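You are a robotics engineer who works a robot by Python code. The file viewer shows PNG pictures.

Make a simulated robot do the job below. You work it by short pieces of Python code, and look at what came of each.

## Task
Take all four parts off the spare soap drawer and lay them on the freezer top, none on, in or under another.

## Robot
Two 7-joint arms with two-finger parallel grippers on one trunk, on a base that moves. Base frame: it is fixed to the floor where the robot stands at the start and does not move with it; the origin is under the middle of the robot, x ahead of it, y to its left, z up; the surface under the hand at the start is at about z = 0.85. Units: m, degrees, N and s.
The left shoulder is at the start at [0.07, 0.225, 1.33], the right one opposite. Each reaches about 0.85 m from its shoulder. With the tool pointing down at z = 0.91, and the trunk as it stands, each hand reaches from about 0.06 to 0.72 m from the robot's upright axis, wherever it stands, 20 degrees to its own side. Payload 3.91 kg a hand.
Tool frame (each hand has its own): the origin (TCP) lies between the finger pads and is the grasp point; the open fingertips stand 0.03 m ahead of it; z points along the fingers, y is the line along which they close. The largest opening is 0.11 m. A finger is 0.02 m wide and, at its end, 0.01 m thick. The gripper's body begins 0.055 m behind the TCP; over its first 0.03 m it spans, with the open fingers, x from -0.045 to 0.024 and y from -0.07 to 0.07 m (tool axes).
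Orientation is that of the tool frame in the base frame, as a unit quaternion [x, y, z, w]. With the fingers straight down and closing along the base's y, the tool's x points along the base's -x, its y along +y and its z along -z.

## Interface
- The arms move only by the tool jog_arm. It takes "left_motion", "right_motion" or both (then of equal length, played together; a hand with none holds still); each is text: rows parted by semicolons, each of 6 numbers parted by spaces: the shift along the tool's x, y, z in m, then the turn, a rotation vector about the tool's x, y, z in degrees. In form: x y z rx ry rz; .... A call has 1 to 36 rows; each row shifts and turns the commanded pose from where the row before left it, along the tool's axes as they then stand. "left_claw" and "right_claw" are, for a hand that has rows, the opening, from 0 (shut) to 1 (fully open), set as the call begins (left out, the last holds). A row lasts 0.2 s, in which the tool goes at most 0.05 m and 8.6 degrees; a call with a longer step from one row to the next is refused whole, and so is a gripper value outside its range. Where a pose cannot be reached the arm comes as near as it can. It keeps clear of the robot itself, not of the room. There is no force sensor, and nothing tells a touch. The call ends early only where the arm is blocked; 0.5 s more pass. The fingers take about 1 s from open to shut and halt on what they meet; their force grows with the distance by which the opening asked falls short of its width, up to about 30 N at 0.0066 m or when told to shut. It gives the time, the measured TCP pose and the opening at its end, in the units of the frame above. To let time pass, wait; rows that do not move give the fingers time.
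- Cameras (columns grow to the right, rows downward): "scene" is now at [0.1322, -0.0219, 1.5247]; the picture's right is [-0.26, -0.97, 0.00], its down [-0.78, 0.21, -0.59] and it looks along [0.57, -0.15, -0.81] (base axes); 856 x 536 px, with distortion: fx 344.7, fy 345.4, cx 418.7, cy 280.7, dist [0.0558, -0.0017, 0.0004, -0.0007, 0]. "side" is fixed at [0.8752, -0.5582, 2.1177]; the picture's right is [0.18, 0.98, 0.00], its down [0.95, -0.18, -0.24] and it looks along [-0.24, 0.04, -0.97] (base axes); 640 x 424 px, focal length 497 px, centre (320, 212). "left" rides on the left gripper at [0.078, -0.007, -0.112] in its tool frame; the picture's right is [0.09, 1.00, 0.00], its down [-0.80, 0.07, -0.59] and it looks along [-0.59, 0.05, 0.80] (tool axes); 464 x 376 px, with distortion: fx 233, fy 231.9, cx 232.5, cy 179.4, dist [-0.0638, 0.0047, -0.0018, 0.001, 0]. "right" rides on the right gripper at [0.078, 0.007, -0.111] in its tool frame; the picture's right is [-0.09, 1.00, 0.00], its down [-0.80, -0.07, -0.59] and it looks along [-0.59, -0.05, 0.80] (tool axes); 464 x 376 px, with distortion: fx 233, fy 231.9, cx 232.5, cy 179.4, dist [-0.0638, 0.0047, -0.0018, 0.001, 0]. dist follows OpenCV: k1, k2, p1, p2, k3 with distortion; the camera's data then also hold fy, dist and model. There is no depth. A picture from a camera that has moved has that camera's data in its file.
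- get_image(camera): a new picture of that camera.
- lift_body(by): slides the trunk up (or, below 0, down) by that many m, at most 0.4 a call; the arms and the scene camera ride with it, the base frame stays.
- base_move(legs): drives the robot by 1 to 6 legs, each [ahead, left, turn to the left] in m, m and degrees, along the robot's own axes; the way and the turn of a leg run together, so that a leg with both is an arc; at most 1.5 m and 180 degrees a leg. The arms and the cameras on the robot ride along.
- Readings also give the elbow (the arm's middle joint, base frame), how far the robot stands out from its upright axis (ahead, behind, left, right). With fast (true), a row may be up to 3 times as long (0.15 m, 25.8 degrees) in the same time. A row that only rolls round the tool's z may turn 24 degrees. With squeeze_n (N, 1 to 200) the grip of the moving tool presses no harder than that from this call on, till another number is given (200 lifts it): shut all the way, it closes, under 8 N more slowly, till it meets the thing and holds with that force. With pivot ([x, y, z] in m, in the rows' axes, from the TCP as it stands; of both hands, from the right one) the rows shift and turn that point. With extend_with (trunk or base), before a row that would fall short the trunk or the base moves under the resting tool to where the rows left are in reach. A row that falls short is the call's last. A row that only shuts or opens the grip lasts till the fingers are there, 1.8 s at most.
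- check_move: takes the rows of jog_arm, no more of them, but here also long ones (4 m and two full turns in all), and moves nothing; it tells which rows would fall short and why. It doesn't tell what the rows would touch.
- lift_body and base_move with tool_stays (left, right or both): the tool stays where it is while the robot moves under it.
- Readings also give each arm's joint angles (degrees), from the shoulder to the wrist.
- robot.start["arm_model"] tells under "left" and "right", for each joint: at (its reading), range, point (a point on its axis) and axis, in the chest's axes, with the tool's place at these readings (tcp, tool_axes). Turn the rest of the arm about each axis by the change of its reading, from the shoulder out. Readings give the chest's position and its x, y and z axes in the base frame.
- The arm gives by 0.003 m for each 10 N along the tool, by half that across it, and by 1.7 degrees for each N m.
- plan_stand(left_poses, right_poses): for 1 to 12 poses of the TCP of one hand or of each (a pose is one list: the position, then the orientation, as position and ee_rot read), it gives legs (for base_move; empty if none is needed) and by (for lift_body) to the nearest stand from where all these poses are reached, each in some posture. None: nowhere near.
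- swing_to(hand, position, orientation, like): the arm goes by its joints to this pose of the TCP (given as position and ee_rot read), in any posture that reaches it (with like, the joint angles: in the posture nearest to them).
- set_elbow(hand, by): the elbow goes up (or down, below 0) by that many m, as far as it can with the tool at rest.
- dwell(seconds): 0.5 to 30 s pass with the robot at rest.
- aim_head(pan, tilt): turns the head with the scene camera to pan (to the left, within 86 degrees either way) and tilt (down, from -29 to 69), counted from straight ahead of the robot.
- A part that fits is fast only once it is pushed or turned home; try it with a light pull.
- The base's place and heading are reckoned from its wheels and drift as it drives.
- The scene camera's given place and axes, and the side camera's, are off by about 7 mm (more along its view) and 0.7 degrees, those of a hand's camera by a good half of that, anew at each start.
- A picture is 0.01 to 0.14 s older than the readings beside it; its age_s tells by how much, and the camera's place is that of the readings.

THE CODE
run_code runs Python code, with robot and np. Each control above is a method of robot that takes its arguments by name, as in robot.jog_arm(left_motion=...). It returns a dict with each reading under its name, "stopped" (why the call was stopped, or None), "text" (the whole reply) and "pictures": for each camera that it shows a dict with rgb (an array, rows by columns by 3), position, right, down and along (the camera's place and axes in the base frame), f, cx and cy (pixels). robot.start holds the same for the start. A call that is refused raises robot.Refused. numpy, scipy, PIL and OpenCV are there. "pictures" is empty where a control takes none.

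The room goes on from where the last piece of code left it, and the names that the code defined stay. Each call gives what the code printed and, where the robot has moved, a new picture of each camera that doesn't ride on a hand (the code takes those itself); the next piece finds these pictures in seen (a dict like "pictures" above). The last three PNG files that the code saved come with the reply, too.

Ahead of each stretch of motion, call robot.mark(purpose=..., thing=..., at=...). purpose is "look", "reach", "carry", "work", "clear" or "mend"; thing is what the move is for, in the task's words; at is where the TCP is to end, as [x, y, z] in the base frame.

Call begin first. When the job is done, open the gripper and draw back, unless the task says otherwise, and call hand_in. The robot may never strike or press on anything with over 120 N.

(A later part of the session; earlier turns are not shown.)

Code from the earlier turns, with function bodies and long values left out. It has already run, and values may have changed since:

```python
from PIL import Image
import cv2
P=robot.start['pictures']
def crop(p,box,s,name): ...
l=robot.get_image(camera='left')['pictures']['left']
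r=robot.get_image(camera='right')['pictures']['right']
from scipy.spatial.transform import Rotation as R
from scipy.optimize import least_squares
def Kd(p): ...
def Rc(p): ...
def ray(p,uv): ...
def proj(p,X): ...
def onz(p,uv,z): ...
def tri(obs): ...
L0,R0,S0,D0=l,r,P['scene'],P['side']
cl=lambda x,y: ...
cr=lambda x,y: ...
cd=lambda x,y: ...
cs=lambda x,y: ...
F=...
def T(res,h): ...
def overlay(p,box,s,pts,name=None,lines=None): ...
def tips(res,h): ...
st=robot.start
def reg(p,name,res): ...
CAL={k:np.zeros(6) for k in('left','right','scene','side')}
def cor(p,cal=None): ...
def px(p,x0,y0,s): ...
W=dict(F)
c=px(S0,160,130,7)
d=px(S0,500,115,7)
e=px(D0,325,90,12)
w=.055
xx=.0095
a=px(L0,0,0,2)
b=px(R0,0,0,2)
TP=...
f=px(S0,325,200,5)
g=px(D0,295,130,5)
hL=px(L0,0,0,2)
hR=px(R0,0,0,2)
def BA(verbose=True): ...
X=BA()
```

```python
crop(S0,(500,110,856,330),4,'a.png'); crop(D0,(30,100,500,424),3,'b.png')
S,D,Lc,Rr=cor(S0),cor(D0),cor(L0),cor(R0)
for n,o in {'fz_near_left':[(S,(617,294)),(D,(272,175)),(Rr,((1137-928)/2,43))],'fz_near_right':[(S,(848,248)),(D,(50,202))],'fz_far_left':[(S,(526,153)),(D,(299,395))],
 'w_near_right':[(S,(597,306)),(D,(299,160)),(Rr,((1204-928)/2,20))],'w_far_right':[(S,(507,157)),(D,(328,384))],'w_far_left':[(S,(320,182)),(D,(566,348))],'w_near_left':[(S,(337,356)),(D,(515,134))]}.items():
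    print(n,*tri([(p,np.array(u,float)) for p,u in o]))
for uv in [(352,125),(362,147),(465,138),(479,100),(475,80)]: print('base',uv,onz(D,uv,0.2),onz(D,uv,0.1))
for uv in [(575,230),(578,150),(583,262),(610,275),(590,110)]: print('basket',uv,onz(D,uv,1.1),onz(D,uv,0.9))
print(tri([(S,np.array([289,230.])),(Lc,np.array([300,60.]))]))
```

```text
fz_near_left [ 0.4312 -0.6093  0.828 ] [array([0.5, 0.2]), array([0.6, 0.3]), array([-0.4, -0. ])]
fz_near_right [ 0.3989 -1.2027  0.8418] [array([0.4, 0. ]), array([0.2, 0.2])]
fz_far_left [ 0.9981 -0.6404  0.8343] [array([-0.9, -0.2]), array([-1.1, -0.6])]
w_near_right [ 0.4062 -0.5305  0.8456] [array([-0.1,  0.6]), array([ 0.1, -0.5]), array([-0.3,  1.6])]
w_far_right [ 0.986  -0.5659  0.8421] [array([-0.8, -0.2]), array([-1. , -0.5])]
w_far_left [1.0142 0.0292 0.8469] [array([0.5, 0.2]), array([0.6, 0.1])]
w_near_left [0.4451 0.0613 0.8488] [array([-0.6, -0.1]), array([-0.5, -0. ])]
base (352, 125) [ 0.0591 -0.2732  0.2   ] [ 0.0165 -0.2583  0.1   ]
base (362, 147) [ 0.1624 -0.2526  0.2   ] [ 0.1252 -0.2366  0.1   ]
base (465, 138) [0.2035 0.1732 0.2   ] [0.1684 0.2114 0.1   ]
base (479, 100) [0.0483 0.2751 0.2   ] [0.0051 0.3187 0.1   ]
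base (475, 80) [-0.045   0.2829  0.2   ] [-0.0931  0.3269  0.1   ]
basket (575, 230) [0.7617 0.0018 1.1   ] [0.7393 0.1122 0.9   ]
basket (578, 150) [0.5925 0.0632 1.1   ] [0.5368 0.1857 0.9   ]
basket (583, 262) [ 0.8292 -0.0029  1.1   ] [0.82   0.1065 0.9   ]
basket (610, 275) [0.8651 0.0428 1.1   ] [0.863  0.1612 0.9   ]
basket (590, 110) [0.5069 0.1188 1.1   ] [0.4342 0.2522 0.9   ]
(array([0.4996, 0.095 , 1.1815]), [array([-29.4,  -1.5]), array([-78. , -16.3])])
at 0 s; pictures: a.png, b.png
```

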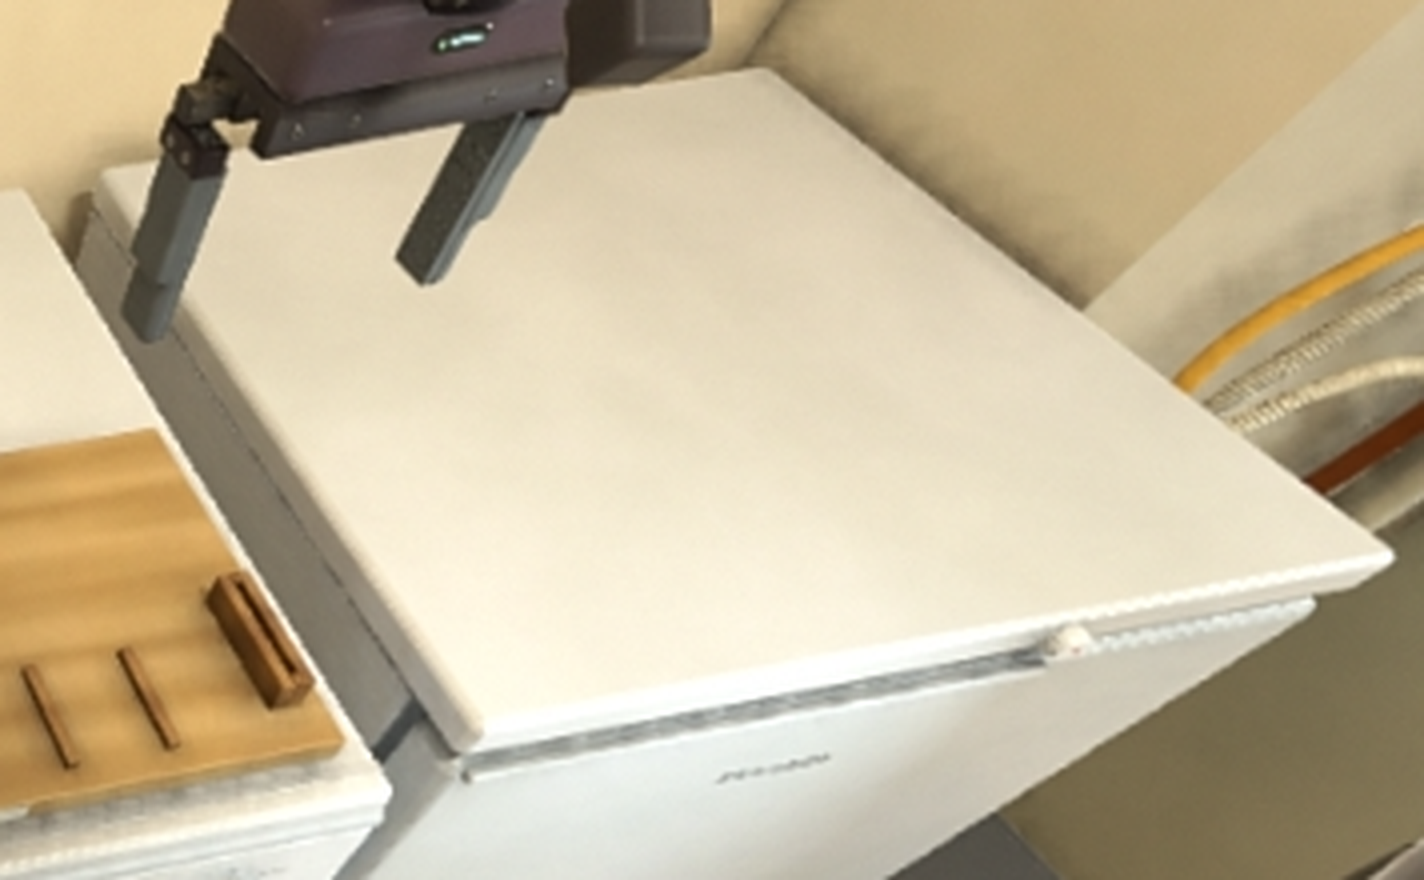

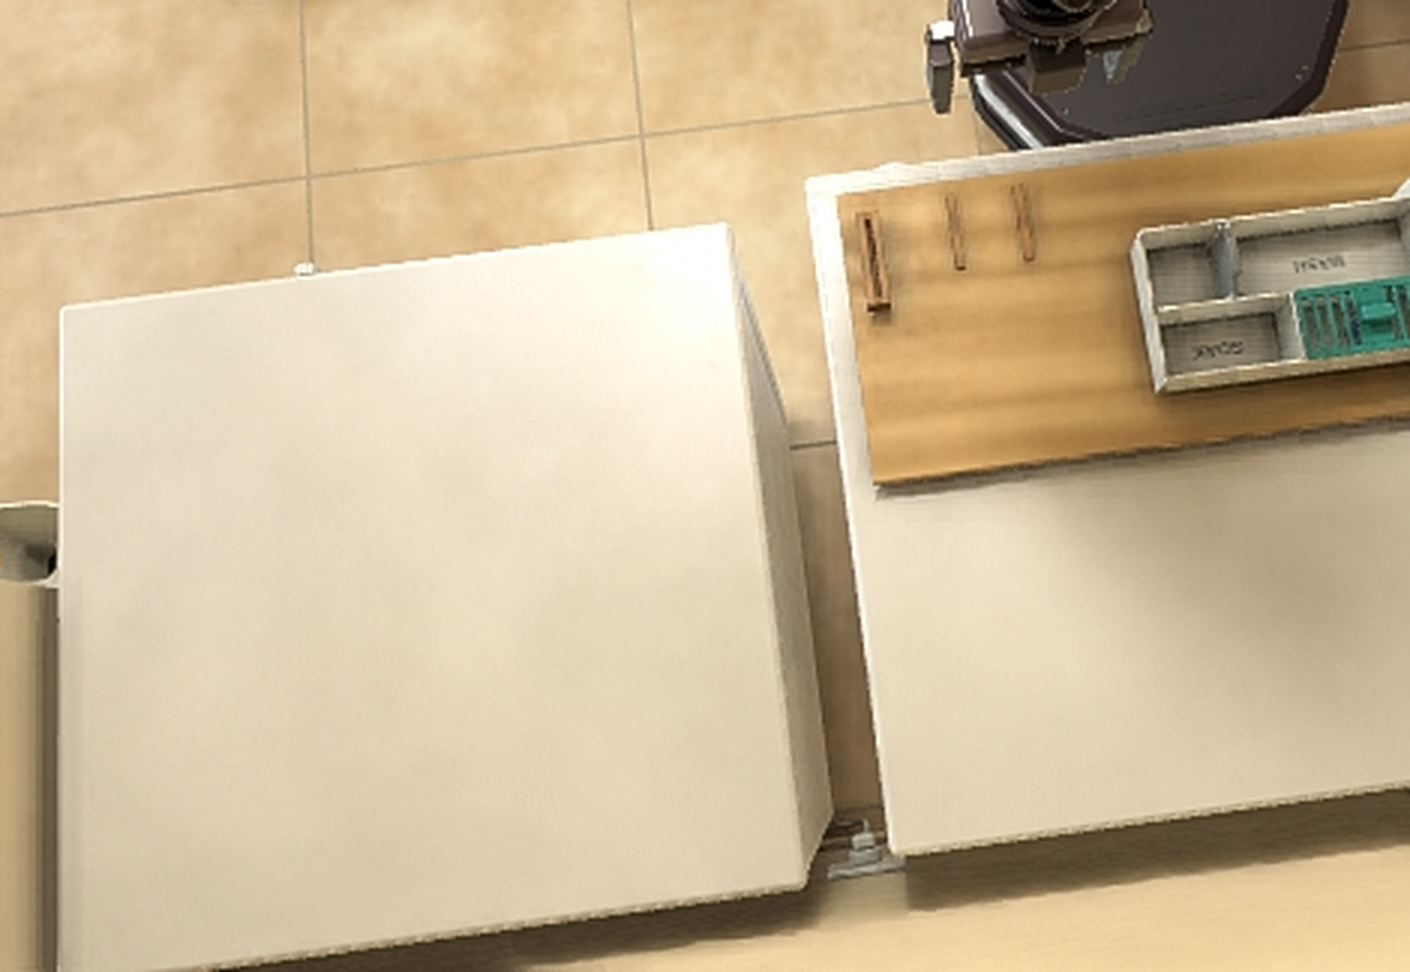

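```python
YAW=-2.8
def ori(yaw,tilt=0,axis=(1,0,0)):
    # yaw 0: tool x = -base x, closing along y; tilt about a base axis afterwards
    return R.from_rotvec(np.radians(tilt)*np.array(axis,float))*R.from_euler('z',yaw,degrees=True)*R.from_quat([0,1,0,0])
def rows_from(p0,q0,poses):
    out=[];p,q=p0,q0
    for p1,q1 in poses:
        d=q.inv().apply(np.array(p1)-p); r=np.degrees((q.inv()*q1).as_rotvec())
        out.append(' '.join('%.5f'%v for v in d)+' '+' '.join('%.3f'%v for v in r)); p,q=np.array(p1),q1
    return '; '.join(out)
p0,q0=T(st,'right')
poses=[([.64,-.095,1.03],ori(87)),([.64,-.095,.92],ori(87)),([.64,-.095,1.02],ori(87)),([.5,-.70,1.0],ori(60)),([.5,-.70,.88],ori(60)),([.59,-.70,.88],ori(60)),([.57,-.2,1.05],ori(-3)),([.57,-.2,.95],ori(-3)),([.57,-.2,1.03],ori(-3)),([.5,-.82,.95],ori(-3,-55)),([.5,-.82,.88],ori(-3,-55)),([.61,-.02,1.05],ori(-3)),([.61,-.02,.94],ori(-3)),([.61,-.02,1.04],ori(-3)),([.6,-.8,.95],ori(-3,-55)),([.6,-.8,.88],ori(-3,-55))]
print(ori(0,-55).apply([0,0,1]))
for sh in ([.04,-.14,-.12],[.04,-.18,-.12],[.04,-.16,0]):
    res=robot.check_move(right_motion=rows_from(p0,q0,[(np.array(p)-sh,q) for p,q in poses])); print(sh,res['text'])
print(robot.plan_stand(right_poses=[list(p)+list(q.as_quat()) for p,q in [poses[i] for i in(1,4,5,7,10,12,13,15)]])['text'])
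rim=[[.5,.12,1.1],[.6,.08,1.1],[.75,.03,1.1]]
for z in(1.05,1.1,1.15):
    print(z,[onz(D,u,z).round(3) for u in[(579,135),(576,180),(575,230)]],[onz(Lc,u,z).round(3) for u in[(350,5),(290,85),(228,195)]],[onz(S,u,z).round(3) for u in[(275,185),(252,265),(215,335)]])
```

```text
[ 0.     -0.8192 -0.5736]
Traceback (most recent call last):
  File "code7", line 16, in <module>
    res=robot.check_move(right_motion=rows_from(p0,q0,[(np.array(p)-sh,q) for p,q in poses])); print(sh,res['text'])
Refused: row 15 goes too far
at 0 s; pictures: scene, side
```

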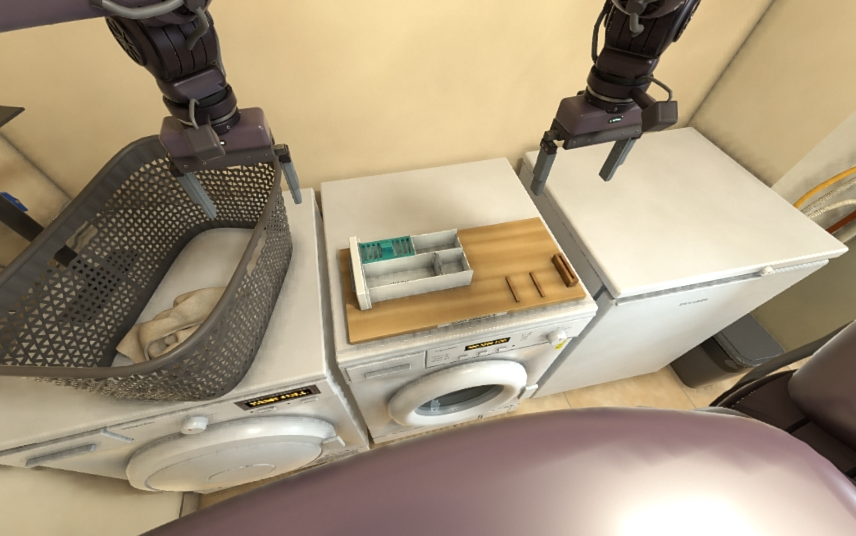

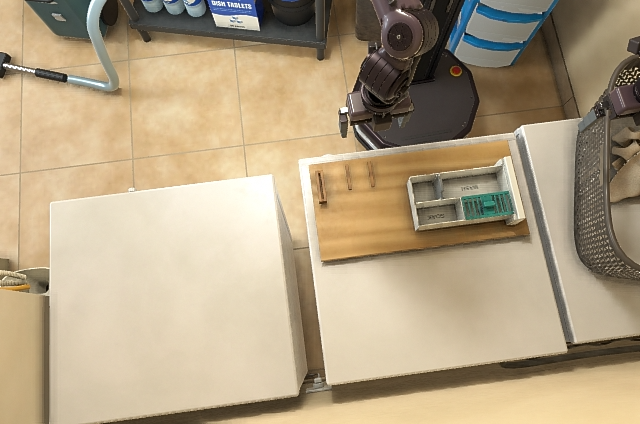

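```python
for sh in ([.04,-.14,-.12],[.04,-.18,-.12],[.04,-.16,0]):
  for ps in (poses[:11],poses[11:]):
    res=robot.check_move(right_motion=rows_from(p0,q0,[(np.array(p)-sh,q) for p,q in ps])); print(sh,res['text'])
print(robot.plan_stand(right_poses=[list(p)+list(q.as_quat()) for p,q in [poses[i] for i in(1,4,5,7,10,12,13,15)]])['text'])
for z in(1.05,1.1,1.15):
    print(z,[onz(D,u,z).round(3) for u in[(579,135),(576,180),(575,230)]],[onz(Lc,u,z).round(3) for u in[(350,5),(290,85),(228,195)]],[onz(S,u,z).round(3) for u in[(275,185),(252,265),(215,335)]])
```

```text
[0.04, -0.14, -0.12] right hand would fall short: row 1, 2, 3, 4, 6, 7, 8, 9, 10, 11 (row 1: joint 2, 5 at its end (1 is at the shoulder); short by 0.252 m and 49.0 degrees; another posture of the arm reaches the last pose; with extend_with the robot looks for a place from which the rows are in reach)
[0.04, -0.14, -0.12] right hand would fall short: row 1, 2, 3, 4, 5 (row 1: joint 2, 5 at its end (1 is at the shoulder); short by 0.309 m and 2.0 degrees; another posture of the arm reaches the last pose; with extend_with the robot looks for a place from which the rows are in reach)
[0.04, -0.18, -0.12] right hand would fall short: row 1, 2, 3, 4, 7, 8, 9, 10, 11 (row 1: joint 2, 5 at its end (1 is at the shoulder); short by 0.29 m and 52.0 degrees; another posture of the arm reaches the last pose; with extend_with the robot looks for a place from which the rows are in reach)
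[0.04, -0.18, -0.12] right hand would fall short: row 1, 2, 3, 4, 5 (row 1: joint 2, 5 at its end (1 is at the shoulder); short by 0.347 m and 2.0 degrees; another posture of the arm reaches the last pose; with extend_with the robot looks for a place from which the rows are in reach)
[0.04, -0.16, 0] right hand would fall short: row 1, 2, 3, 4, 5, 6, 7, 8, 9, 10, 11 (row 1: joint 1, 2 at its end (1 is at the shoulder); short by 0.279 m and 49.0 degrees; another posture of the arm reaches the last pose; with extend_with the robot looks for a place from which the rows are in reach)
[0.04, -0.16, 0] right hand would fall short: row 1, 2, 3, 4, 5 (row 1: joint 1, 2, 5 at its end (1 is at the shoulder); short by 0.327 m and 2.0 degrees; another posture of the arm reaches the last pose; with extend_with the robot looks for a place from which the rows are in reach)
legs: [[0.075, -0.15, 0.0], [0.0, 0.0, 15.0]]
by: -0.2
1.05 [array([0.544, 0.108, 1.05 ]), array([0.647, 0.067, 1.05 ]), array([0.756, 0.029, 1.05 ])] [array([0.47 , 0.205, 1.05 ]), array([0.546, 0.166, 1.05 ]), array([0.705, 0.112, 1.05 ])] [array([0.763, 0.106, 1.05 ]), array([0.557, 0.153, 1.05 ]), array([0.433, 0.206, 1.05 ])]
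1.1 [array([0.559, 0.076, 1.1  ]), array([0.657, 0.038, 1.1  ]), array([0.762, 0.002, 1.1  ])] [array([0.473, 0.184, 1.1  ]), array([0.534, 0.153, 1.1  ]), array([0.662, 0.109, 1.1  ])] [array([0.696, 0.092, 1.1  ]), array([0.511, 0.135, 1.1  ]), array([0.4  , 0.182, 1.1  ])]
1.15 [array([0.575, 0.045, 1.15 ]), array([0.668, 0.008, 1.15 ]), array([ 0.767, -0.026,  1.15 ])] [array([0.476, 0.163, 1.15 ]), array([0.523, 0.14 , 1.15 ]), array([0.62 , 0.107, 1.15 ])] [array([0.629, 0.079, 1.15 ]), array([0.466, 0.117, 1.15 ]), array([0.367, 0.159, 1.15 ])]
at 0 s; pictures: scene, side
```

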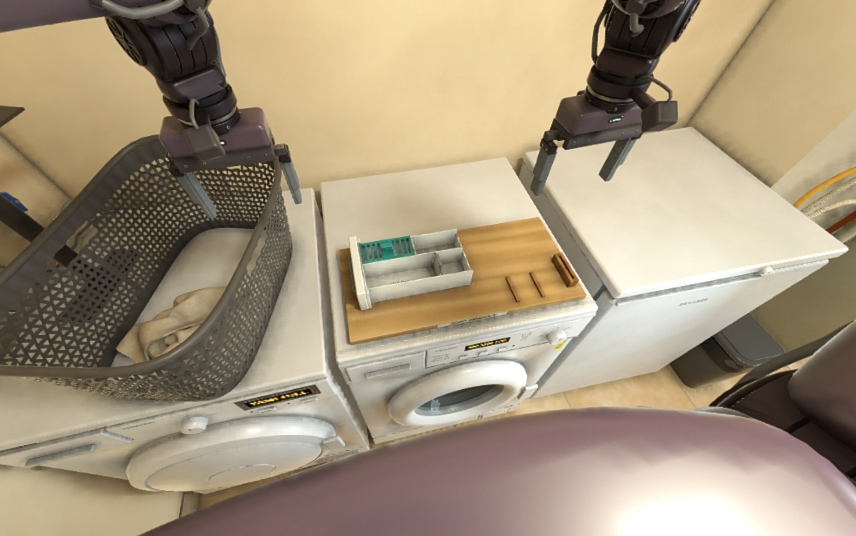

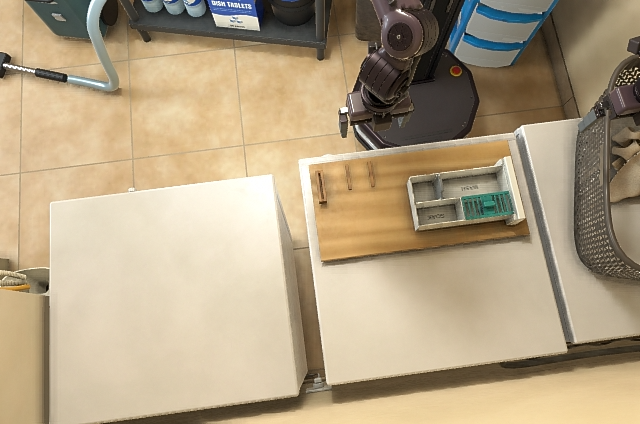

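```python
AM=st['arm_model']
def rod(a,t):
    K=np.array([[0,-a[2],a[1]],[a[2],0,-a[0]],[-a[1],a[0],0]]); return np.eye(3)+np.sin(t)*K+(1-np.cos(t))*K@K
class Arm:
    def __init__(s,h):
        m=AM[h]; s.at=np.array(m['at']); s.rg=np.array(m['range']); s.pt=np.array(m['point']); s.ax=np.array(m['axis']); s.ax/=np.linalg.norm(s.ax,axis=1)[:,None]
        s.tcp=np.array(m['tcp']); s.Rt=np.array(m['tool_axes']).T
    def fk(s,q):
        M=np.eye(3);t=np.zeros(3);P=[];A=[]
        for i in range(7):
            P.append(M@s.pt[i]+t);A.append(M@s.ax[i])
            Ri=rod(s.ax[i],np.radians(q[i]-s.at[i])); t=t+M@(s.pt[i]-Ri@s.pt[i]); M=M@Ri
        return M@s.tcp+t,M@s.Rt,np.array(P),np.array(A)
    def ik(s,p,Rm,q0,it=60,cen=0.3):
        q=np.array(q0,float); mid=s.rg.mean(1); half=(s.rg[:,1]-s.rg[:,0])/2
        for k in range(it):
            x,M,P,A=s.fk(q); e=np.r_[p-x,.3*R.from_matrix(Rm@M.T).as_rotvec()]
            J=np.vstack([np.cross(A,x-P).T,.3*A.T]); Jp=J.T@np.linalg.inv(J@J.T+1e-4*np.eye(6))
            u=(q-mid)/half; g=-cen*u**5*(k<it-8)
            dq=Jp@e+(np.eye(7)-Jp@J)@g; n=np.abs(dq).max()
            if n>.3:dq*=.3/n
            q=np.clip(q+np.degrees(dq),s.rg[:,0],s.rg[:,1])
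        x,M,P,A=s.fk(q); return q,np.linalg.norm(np.r_[p-x,.3*R.from_matrix(Rm@M.T).as_rotvec()]),np.min(np.minimum(q-s.rg[:,0],s.rg[:,1]-q)),P
AR,AL=Arm('right'),Arm('left')
def chest(res): return np.array(res['chest position']),np.array(res['chest axes']).T
c0,C0=chest(st)
rng=np.random.default_rng(0)
def sols(A,p,q,c,C,n=30):
    out=[]
    for i in range(n):
        qq,e,m,Pp=A.ik(C.T@(np.array(p)-c),C.T@q.as_matrix(),rng.uniform(A.rg[:,0],A.rg[:,1]))
        if e<.002 and all(np.abs(qq-o[0]).max()>25 for o in out): out.append((qq,m,C@Pp[3]+c))
    return sorted(out,key=lambda o:-o[1])
sh=np.array([.04,-.14,-.15])
for i in(1,4,7,10,12,15):
    print(poses[i][0])
    for o in sols(AR,*poses[i],c0+sh,C0): print('   ',o[0].round(0),round(o[1]),o[2].round(2))
```

```text
[0.64, -0.095, 0.92]
    [ 103.  -19. -133.   37.  -68.   45.   64.] 4 [ 0.39 -0.25  1.23]
    [  51.  -20.  -26.   55.   26. -110.  -81.] 3 [ 0.34 -0.26  1.02]
[0.5, -0.7, 0.88]
    [108.  14. 121.  74.  60.  26. 120.] 24 [ 0.39 -0.45  1.26]
    [-46. 126.   4.  78. -46.  33.  48.] 20 [ 0.25 -0.61  1.29]
    [  96.   72. -106.   67.  -81.    6.   25.] 3 [ 0.22 -0.65  1.18]
    [  25.   21.   35.   82.    4. -115. -103.] 0 [ 0.24 -0.48  0.94]
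[0.57, -0.2, 0.95]
    [ 108.   15. -111.   81.  -77.   20.  158.] 7 [ 0.39 -0.42  1.27]
[0.5, -0.82, 0.88]
    [ 11.  48.  -8.  77.  49. -81. -46.] 34 [ 0.17 -0.59  0.98]
    [ 10.  60.  -4.  79. -39. -83.  37.] 32 [ 0.16 -0.62  1.03]
    [  5.  53.  -4.  81.  18. -84. -16.] 31 [ 0.15 -0.6   1.  ]
    [  37.    6.   41.   73.   64.  -26. -114.] 20 [ 0.3  -0.41  0.95]
    [104.   9. 142.  81. -18.   9. 164.] 5 [ 0.4  -0.42  1.23]
[0.61, -0.02, 0.94]
[0.6, -0.8, 0.88]
    [ 36.  46. -28.  58.  17. -82. -14.] 33 [ 0.25 -0.58  1.02]
    [ 39.  36. -23.  49.  51. -73. -49.] 33 [ 0.28 -0.54  1.  ]
    [ 38.  51. -30.  59. -12. -82.  13.] 33 [ 0.25 -0.59  1.03]
    [ 65.  52. -66.  45. -59. -66.  66.] 25 [ 0.29 -0.59  1.1 ]
    [  56.    8.   45.   43.   63.   -8. -107.] 21 [ 0.36 -0.42  1.03]
    [ 95.   8. 143.  58. -20.  27. 164.] 4 [ 0.41 -0.42  1.19]
at 0 s; pictures: none, as the robot has not moved
```

```python
import itertools,time
def stand(dx,dy,hd,dz):
    Rz=R.from_euler('z',hd,degrees=True).as_matrix(); return np.array([dx,dy,dz])+Rz@c0,Rz@C0
keys=[([.64,-.095,1.03],ori(87)),([.64,-.095,.92],ori(87)),([.50,-.70,.88],ori(60)),([.58,-.70,.88],ori(60)),([.57,-.2,.95],ori(-3)),([.5,-.82,.88],ori(-3,-55)),([.61,-.02,.94],ori(-3)),([.61,-.02,1.03],ori(-3)),([.6,-.82,.88],ori(-3,-55))]
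def evalst(s,keys,seed):
    c,C=stand(*s); out=[]
    for p,q in keys:
        qq,e,m,Pp=AR.ik(C.T@(np.array(p)-c),C.T@q.as_matrix(),seed,it=30)
        out.append((m if e<.002 else -e*1000,qq))
    return out
t=time.time();res=[]
for s in itertools.product([.05],[-.05,-.1,-.15,-.2,-.25],[0,10,20,30],[0,-.06,-.12]):
    o=evalst(s,keys,[45,10,-10,50,10,-95,-40]); res.append((min(m for m,_ in o),s,[round(m) for m,_ in o]))
print(time.time()-t)
for x in sorted(res,reverse=True)[:14]: print(x)
for m,q in evalst(sorted(res,reverse=True)[0][1],keys,[45,10,-10,50,10,-95,-40]): print(round(m),q.round(0))
```

```text
15.257801532745361
(np.float64(3.893027328359892), (0.05, -0.15, 10, 0), [4, 12, 19, 25, 5, 51, 5, 5, 34])
(np.float64(3.3097481010193093), (0.05, -0.25, 20, 0), [6, 12, 16, 18, 5, 38, 3, 5, 41])
(np.float64(2.085001400227341), (0.05, -0.2, 20, 0), [2, 16, 17, 20, 4, 42, 9, 4, 49])
(np.float64(1.383335181467416), (0.05, -0.1, 10, 0), [1, 16, 23, 31, 5, 53, 11, 1, 12])
(np.float64(0.7998645088602387), (0.05, -0.25, 30, 0), [1, 16, 16, 18, 4, 33, 13, 3, 44])
(np.float64(-3.201078454636336), (0.05, -0.15, 20, 0), [-3, 15, 19, 24, 4, 48, 13, 0, 41])
(np.float64(-4.744627377116362), (0.05, -0.2, 10, 0), [7, 8, 17, 22, 6, 43, -5, -3, 45])
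(np.float64(-11.326947026244387), (0.05, -0.1, 0, -0.06), [-6, 8, 14, 24, -11, 48, 2, -3, 23])
(np.float64(-11.64684073419802), (0.05, -0.2, 30, 0), [-12, 14, 17, 20, 3, 38, 12, -5, 49])
(np.float64(-13.903787002714619), (0.05, -0.2, 10, -0.06), [0, 8, 8, 12, -14, 35, -5, 0, 38])
(np.float64(-15.162332887521625), (0.05, -0.1, 20, 0), [-15, 13, 22, 29, 3, 53, 10, -15, 23])
(np.float64(-20.34954733753646), (0.05, -0.25, 20, -0.06), [-11, 12, 6, 9, -20, 31, 4, 2, 32])
(np.float64(-22.126702187552794), (0.05, -0.15, 10, -0.06), [-22, 11, 10, 15, -21, 43, 7, -14, 46])
(np.float64(-24.00099833911645), (0.05, -0.1, 0, 0), [6, 8, 24, 27, 7, 47, 1, 2, -24])
4 [  38.  -11.  -18.   71.    9. -111.  -65.]
12 [ 34. -11. -15.  60.  -4. -96. -55.]
19 [ 12.  16.  57.  75. -17. -96. -91.]
25 [ 23.  26.  46.  56. -19. -90. -83.]
5 [  17.    3.  -21.   93.   26. -110.    7.]
51 [ -7.  41.   6.  65.  33. -64. -21.]
5 [ 37. -18. -26.  55.  26. -96.  18.]
5 [  42.  -16.  -31.   64.   30. -110.   17.]
34 [ 24.  40. -13.  36.  26. -59. -15.]
at 0 s; pictures: none, as the robot has not moved
```

```python
keys=[([.64,-.095,1.0],ori(87)),([.64,-.095,.915],ori(87)),([.50,-.70,.88],ori(60)),([.58,-.70,.88],ori(60)),([.57,-.2,1.02],ori(-3,-20,(0,1,0))),([.5,-.82,.88],ori(-3,-55)),([.61,-.02,.94],ori(-3,-20,(0,1,0))),([.61,-.02,1.03],ori(-3,-20,(0,1,0))),([.58,-.80,.88],ori(-3,-55))]
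print(ori(-3,-20,(0,1,0)).apply([0,0,1]))
res=[]
for s in itertools.product([.05],[-.12,-.17,-.22],[5,12,20],[0,.03,.06]):
    o=evalst(s,keys,[45,10,-10,50,10,-95,-40]); res.append((round(min(m for m,_ in o),1),s,[round(m) for m,_ in o]))
for x in sorted(res,reverse=True)[:10]: print(x)
res2=[]
for s in itertools.product([.05],[-.12,-.2],[10,20],[-.15,-.22,-.3]):
    o=evalst(s,keys,[105,10,-120,60,-65,20,90]); res2.append((round(min(m for m,_ in o),1),s,[round(m) for m,_ in o]))
for x in sorted(res2,reverse=True)[:6]: print(x)
```

```text
[ 0.342   0.     -0.9397]
(np.float64(14.0), (0.05, -0.12, 12, 0.06), [14, 17, 32, 30, 22, 42, 17, 21, 16])
(np.float64(13.8), (0.05, -0.22, 20, 0.06), [15, 15, 26, 30, 19, 46, 14, 16, 48])
(np.float64(13.1), (0.05, -0.17, 20, 0.06), [13, 19, 28, 33, 20, 51, 19, 21, 38])
(np.float64(12.2), (0.05, -0.17, 12, 0.06), [12, 13, 28, 34, 21, 51, 13, 14, 33])
(np.float64(12.1), (0.05, -0.17, 12, 0.03), [12, 13, 23, 29, 16, 50, 13, 15, 43])
(np.float64(11.6), (0.05, -0.22, 20, 0.03), [12, 15, 21, 24, 14, 43, 14, 17, 46])
(np.float64(11.1), (0.05, -0.12, 20, 0.06), [11, 21, 31, 35, 22, 44, 23, 20, 22])
(np.float64(10.3), (0.05, -0.12, 5, 0.03), [10, 12, 27, 33, 17, 47, 13, 14, 22])
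(np.float64(9.6), (0.05, -0.12, 12, 0.03), [10, 16, 26, 34, 16, 51, 18, 18, 30])
(np.float64(8.8), (0.05, -0.12, 5, 0), [9, 11, 22, 30, 12, 54, 13, 15, 34])
(np.float64(-9.3), (0.05, -0.12, 10, -0.15), [11, 12, 1, 3, -9, 18, 0, -8, 17])
(np.float64(-37.2), (0.05, -0.2, 10, -0.15), [12, 11, 1, 2, -37, -4, 1, 1, 0])
(np.float64(-41.1), (0.05, -0.12, 20, -0.15), [9, 11, 11, 1, -24, 24, -33, -41, 20])
(np.float64(-65.0), (0.05, -0.2, 20, -0.15), [10, 12, 13, 1, -65, 6, -20, -31, 3])
(np.float64(-97.3), (0.05, -0.2, 20, -0.22), [9, 11, 14, -97, -55, -23, -31, -19, -62])
(np.float64(-98.1), (0.05, -0.12, 20, -0.22), [7, 10, 11, -98, -15, 12, -41, -30, 10])
at 0 s; pictures: none, as the robot has not moved
```

```python
for n,uv,z in [('shelf foot',(321,58),0),('shelf low corner',(324,45),.12),('shelf low edge',(200,33),.12),('bin',(368,40),0),('cart',(462,60),0),('cart',(510,66),0),('vac',(110,88),.03),('washer foot',(0,0),0)]: print(n,onz(D,uv,z))
print('washer foot',onz(S,(372,440),0.02),onz(S,(520,402),0.02),'door',onz(S,(455,362),.68),onz(S,(470,378),.68))
c,C=stand(.045,-.16,15,0)
qq,e,m,Pp=AR.ik(C.T@(np.array([.64,-.12,1.04])-c),C.T@ori(87).as_matrix(),[45,10,-10,50,10,-95,-40]);print(qq,e,m)
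qs=np.array(st['right_joint angles'])
for t in np.linspace(0,1,9):
    x,M,Pp,A=AR.fk(qs+(qq-qs)*t); print(round(t,2),C@x+c,C@M[:,2],C@Pp[3]+c)
crop(D0,(290,0,600,160),4,'a.png')
```

```text
shelf foot [-0.3912 -0.3189  0.    ]
shelf low corner [-0.3814 -0.3068  0.12  ]
shelf low edge [-0.5485 -0.8505  0.12  ]
bin [-0.4438 -0.0787  0.    ]
cart [-0.2545  0.3377  0.    ]
cart [-0.1809  0.5527  0.    ]
vac [-0.4045 -1.31    0.03  ]
washer foot [-1.0035 -1.8136  0.    ]
washer foot [0.4476 0.0729 0.02  ] [ 0.4227 -0.564   0.02  ] door [ 0.4259 -0.2101  0.68  ] [ 0.3762 -0.2324  0.68  ]
[  35.8687   -4.375   -15.3371   78.8983   12.9372 -115.      -68.7629] 0.0011797495650199081 0.0
0.0 [ 0.6061 -0.4004  1.1998] [ 0.0029  0.0007 -1.    ] [ 0.3337 -0.5128  1.5308]
0.12 [ 0.6806 -0.4613  1.2053] [ 0.3878  0.1261 -0.9131] [ 0.3026 -0.5867  1.4766]
0.25 [ 0.7359 -0.5231  1.2021] [ 0.6911  0.1112 -0.7142] [ 0.2784 -0.6323  1.3981]
0.38 [ 0.7682 -0.5733  1.1765] [ 0.8466 -0.0396 -0.5309] [ 0.2678 -0.6439  1.3069]
0.5 [ 0.7803 -0.5893  1.1232] [ 0.8463 -0.2411 -0.4752] [ 0.2731 -0.62    1.2173]
0.62 [ 0.7772 -0.5487  1.0549] [ 0.7271 -0.3741 -0.5757] [ 0.2919 -0.5636  1.143 ]
0.75 [ 0.7589 -0.4435  1.0001] [ 0.5332 -0.3585 -0.7663] [ 0.3172 -0.4815  1.0953]
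0.88 [ 0.7175 -0.2886  0.9896] [ 0.2889 -0.2021 -0.9358] [ 0.3396 -0.3841  1.0803]
1.0 [ 0.6406 -0.1198  1.04  ] [ 0.0032  0.001  -1.    ] [ 0.3488 -0.2832  1.0979]
at 0 s; pictures: a.png
```

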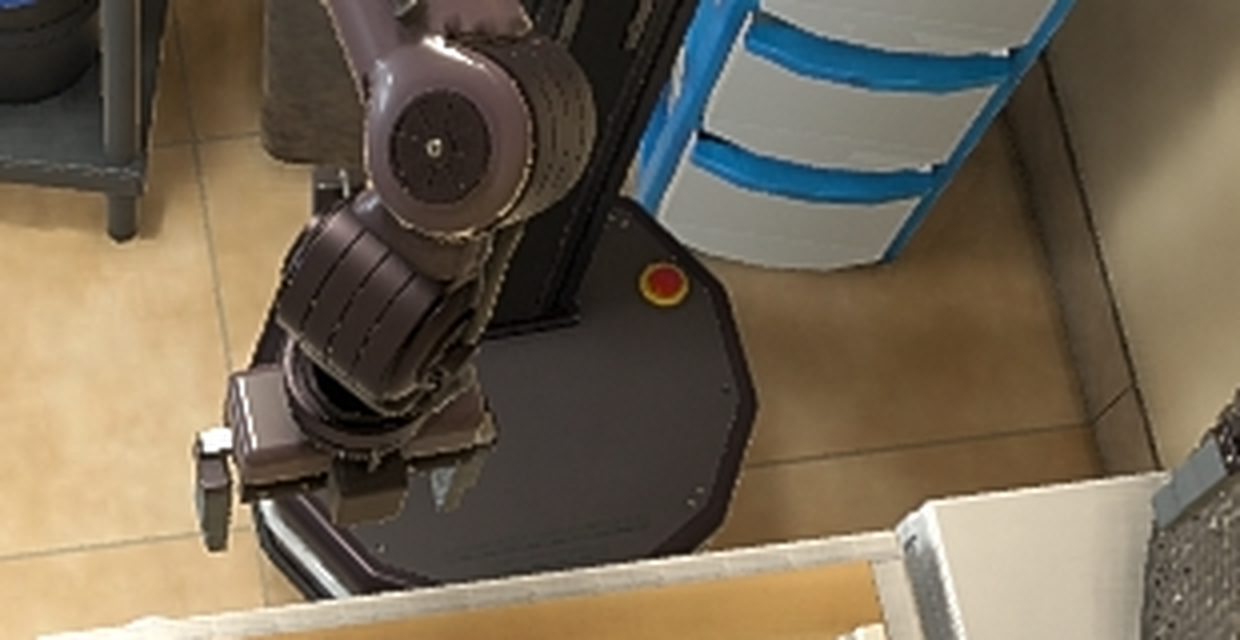

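```python
robot.mark(purpose='reach',thing='green grille of the soap drawer',at=[.64,-.095,.955])
r1=robot.base_move(legs=[[.025,-.164,15]]); print(r1['text'])
r1=robot.lift_body(by=.05); print(r1['text'])
def snap(cam,res=None):
    g=robot.get_image(camera=cam); p=g['pictures'][cam]; reg(p,cam,g if 'left_position' in g else res); p['ep']=1; return p
L1,R1,S1,D1=[snap(c,r1) for c in('left','right','scene','side')]
Image.fromarray(np.hstack([L1['rgb'],R1['rgb']])).resize((1856,752),Image.LANCZOS).save('c.png')
```

```text
time: 2.2
left_position: [0.5652, 0.0772, 1.1986]
left_ee_rot: [-0.127, 0.992, 0.002, -0.001]
left_width: 0.1101
left_joint angles: [120.0, 15.4, -114.8, 73.1, -83.8, 32.0, 143.0]
left_elbow: [0.2924, 0.1986, 1.4704]
right_position: [0.6089, -0.4085, 1.1973]
right_ee_rot: [-0.125, 0.992, 0.002, -0.002]
right_width: 0.11
right_joint angles: [-25.3, 139.6, 16.7, 98.4, -63.4, 40.3, 127.3]
right_elbow: [0.332, -0.5182, 1.5324]
trunk travel left (down, up): [-0.825, 0.115]
robot x, y, heading: [0.0431, -0.1622, 14.5]
stands out: [0.616, 0.265, 0.363, 0.495]
chest position: [0.0519, -0.1639, 1.3296]
chest axes: [[0.9681, 0.2507, -0.0048], [-0.2506, 0.9681, 0.002], [0.0052, -0.0007, 1.0]]
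head pan, tilt: [-14.9, 53.8]
time: 3.4
left_position: [0.5666, 0.0778, 1.2472]
left_ee_rot: [-0.127, 0.992, 0.001, -0.001]
left_width: 0.1101
left_joint angles: [120.2, 15.2, -114.9, 72.7, -83.9, 32.3, 142.8]
left_elbow: [0.2933, 0.1947, 1.5167]
right_position: [0.6102, -0.4081, 1.2478]
right_ee_rot: [-0.125, 0.992, 0.002, -0.002]
right_width: 0.11
right_joint angles: [-25.2, 139.7, 16.7, 98.3, -63.5, 40.5, 127.1]
right_elbow: [0.3279, -0.5161, 1.582]
trunk travel left (down, up): [-0.875, 0.065]
robot x, y, heading: [0.043, -0.1622, 14.5]
stands out: [0.617, 0.265, 0.363, 0.494]
chest position: [0.0514, -0.163, 1.3775]
chest axes: [[0.968, 0.2509, -0.0051], [-0.2509, 0.968, 0.0014], [0.0053, -0.0001, 1.0]]
head pan, tilt: [-14.9, 53.8]
at 3 s; pictures: scene, side, c.png
```

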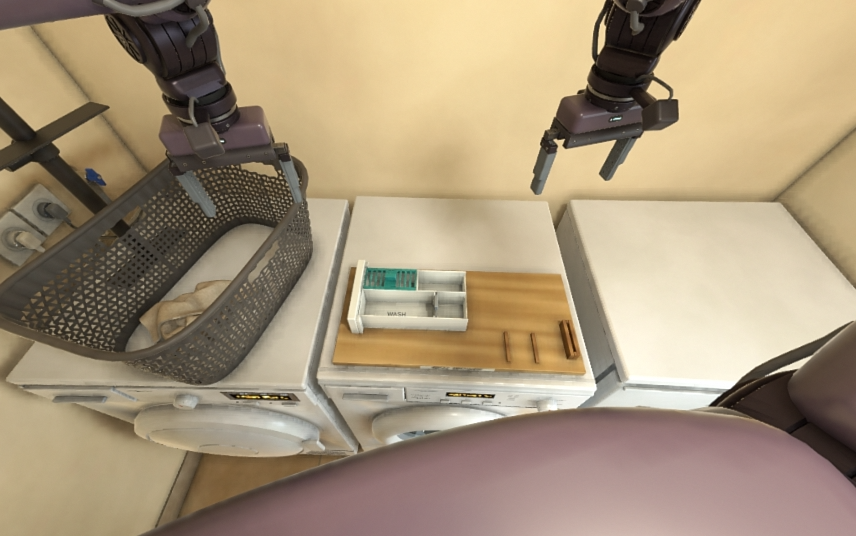

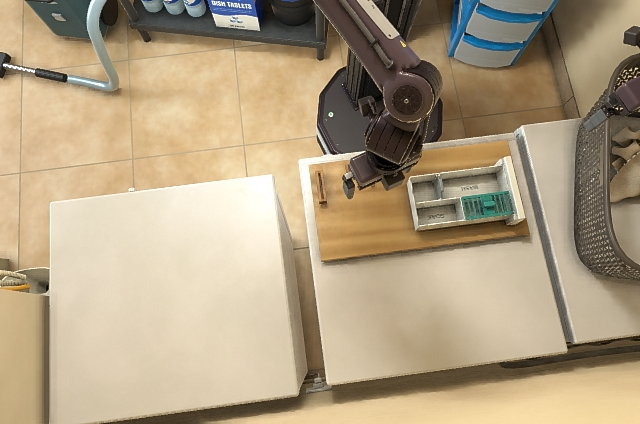

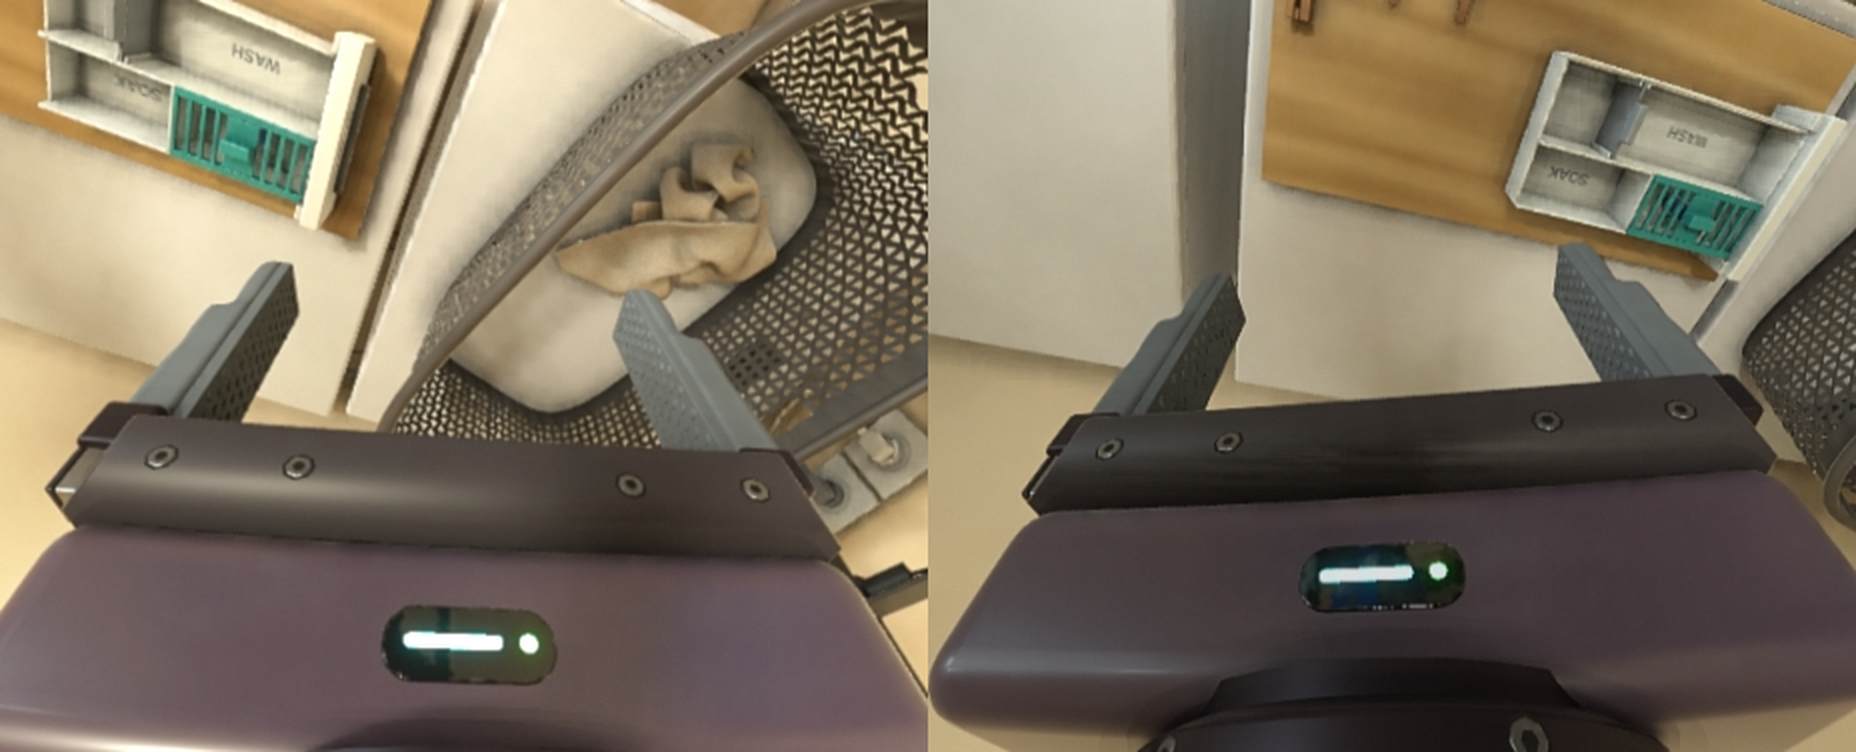

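```python
pts=np.array(list(X.values()))
overlay(cor(L1),(10,0,200,125),8,pts,'a.png'); overlay(cor(R1),(280,15,464,150),8,pts,'b.png'); overlay(cor(S1),(325,250,485,375),9,pts,'c.png')
print(L1['res'])
```

```text
{'left_position': [0.5666, 0.0778, 1.2472], 'left_ee_rot': [-0.127, 0.992, 0.001, -0.001], 'right_position': [0.6102, -0.4081, 1.2478], 'right_ee_rot': [-0.125, 0.992, 0.002, -0.002], 'left_width': 0.1101, 'right_width': 0.11}
at 3 s; pictures: a.png, b.png, c.png
```

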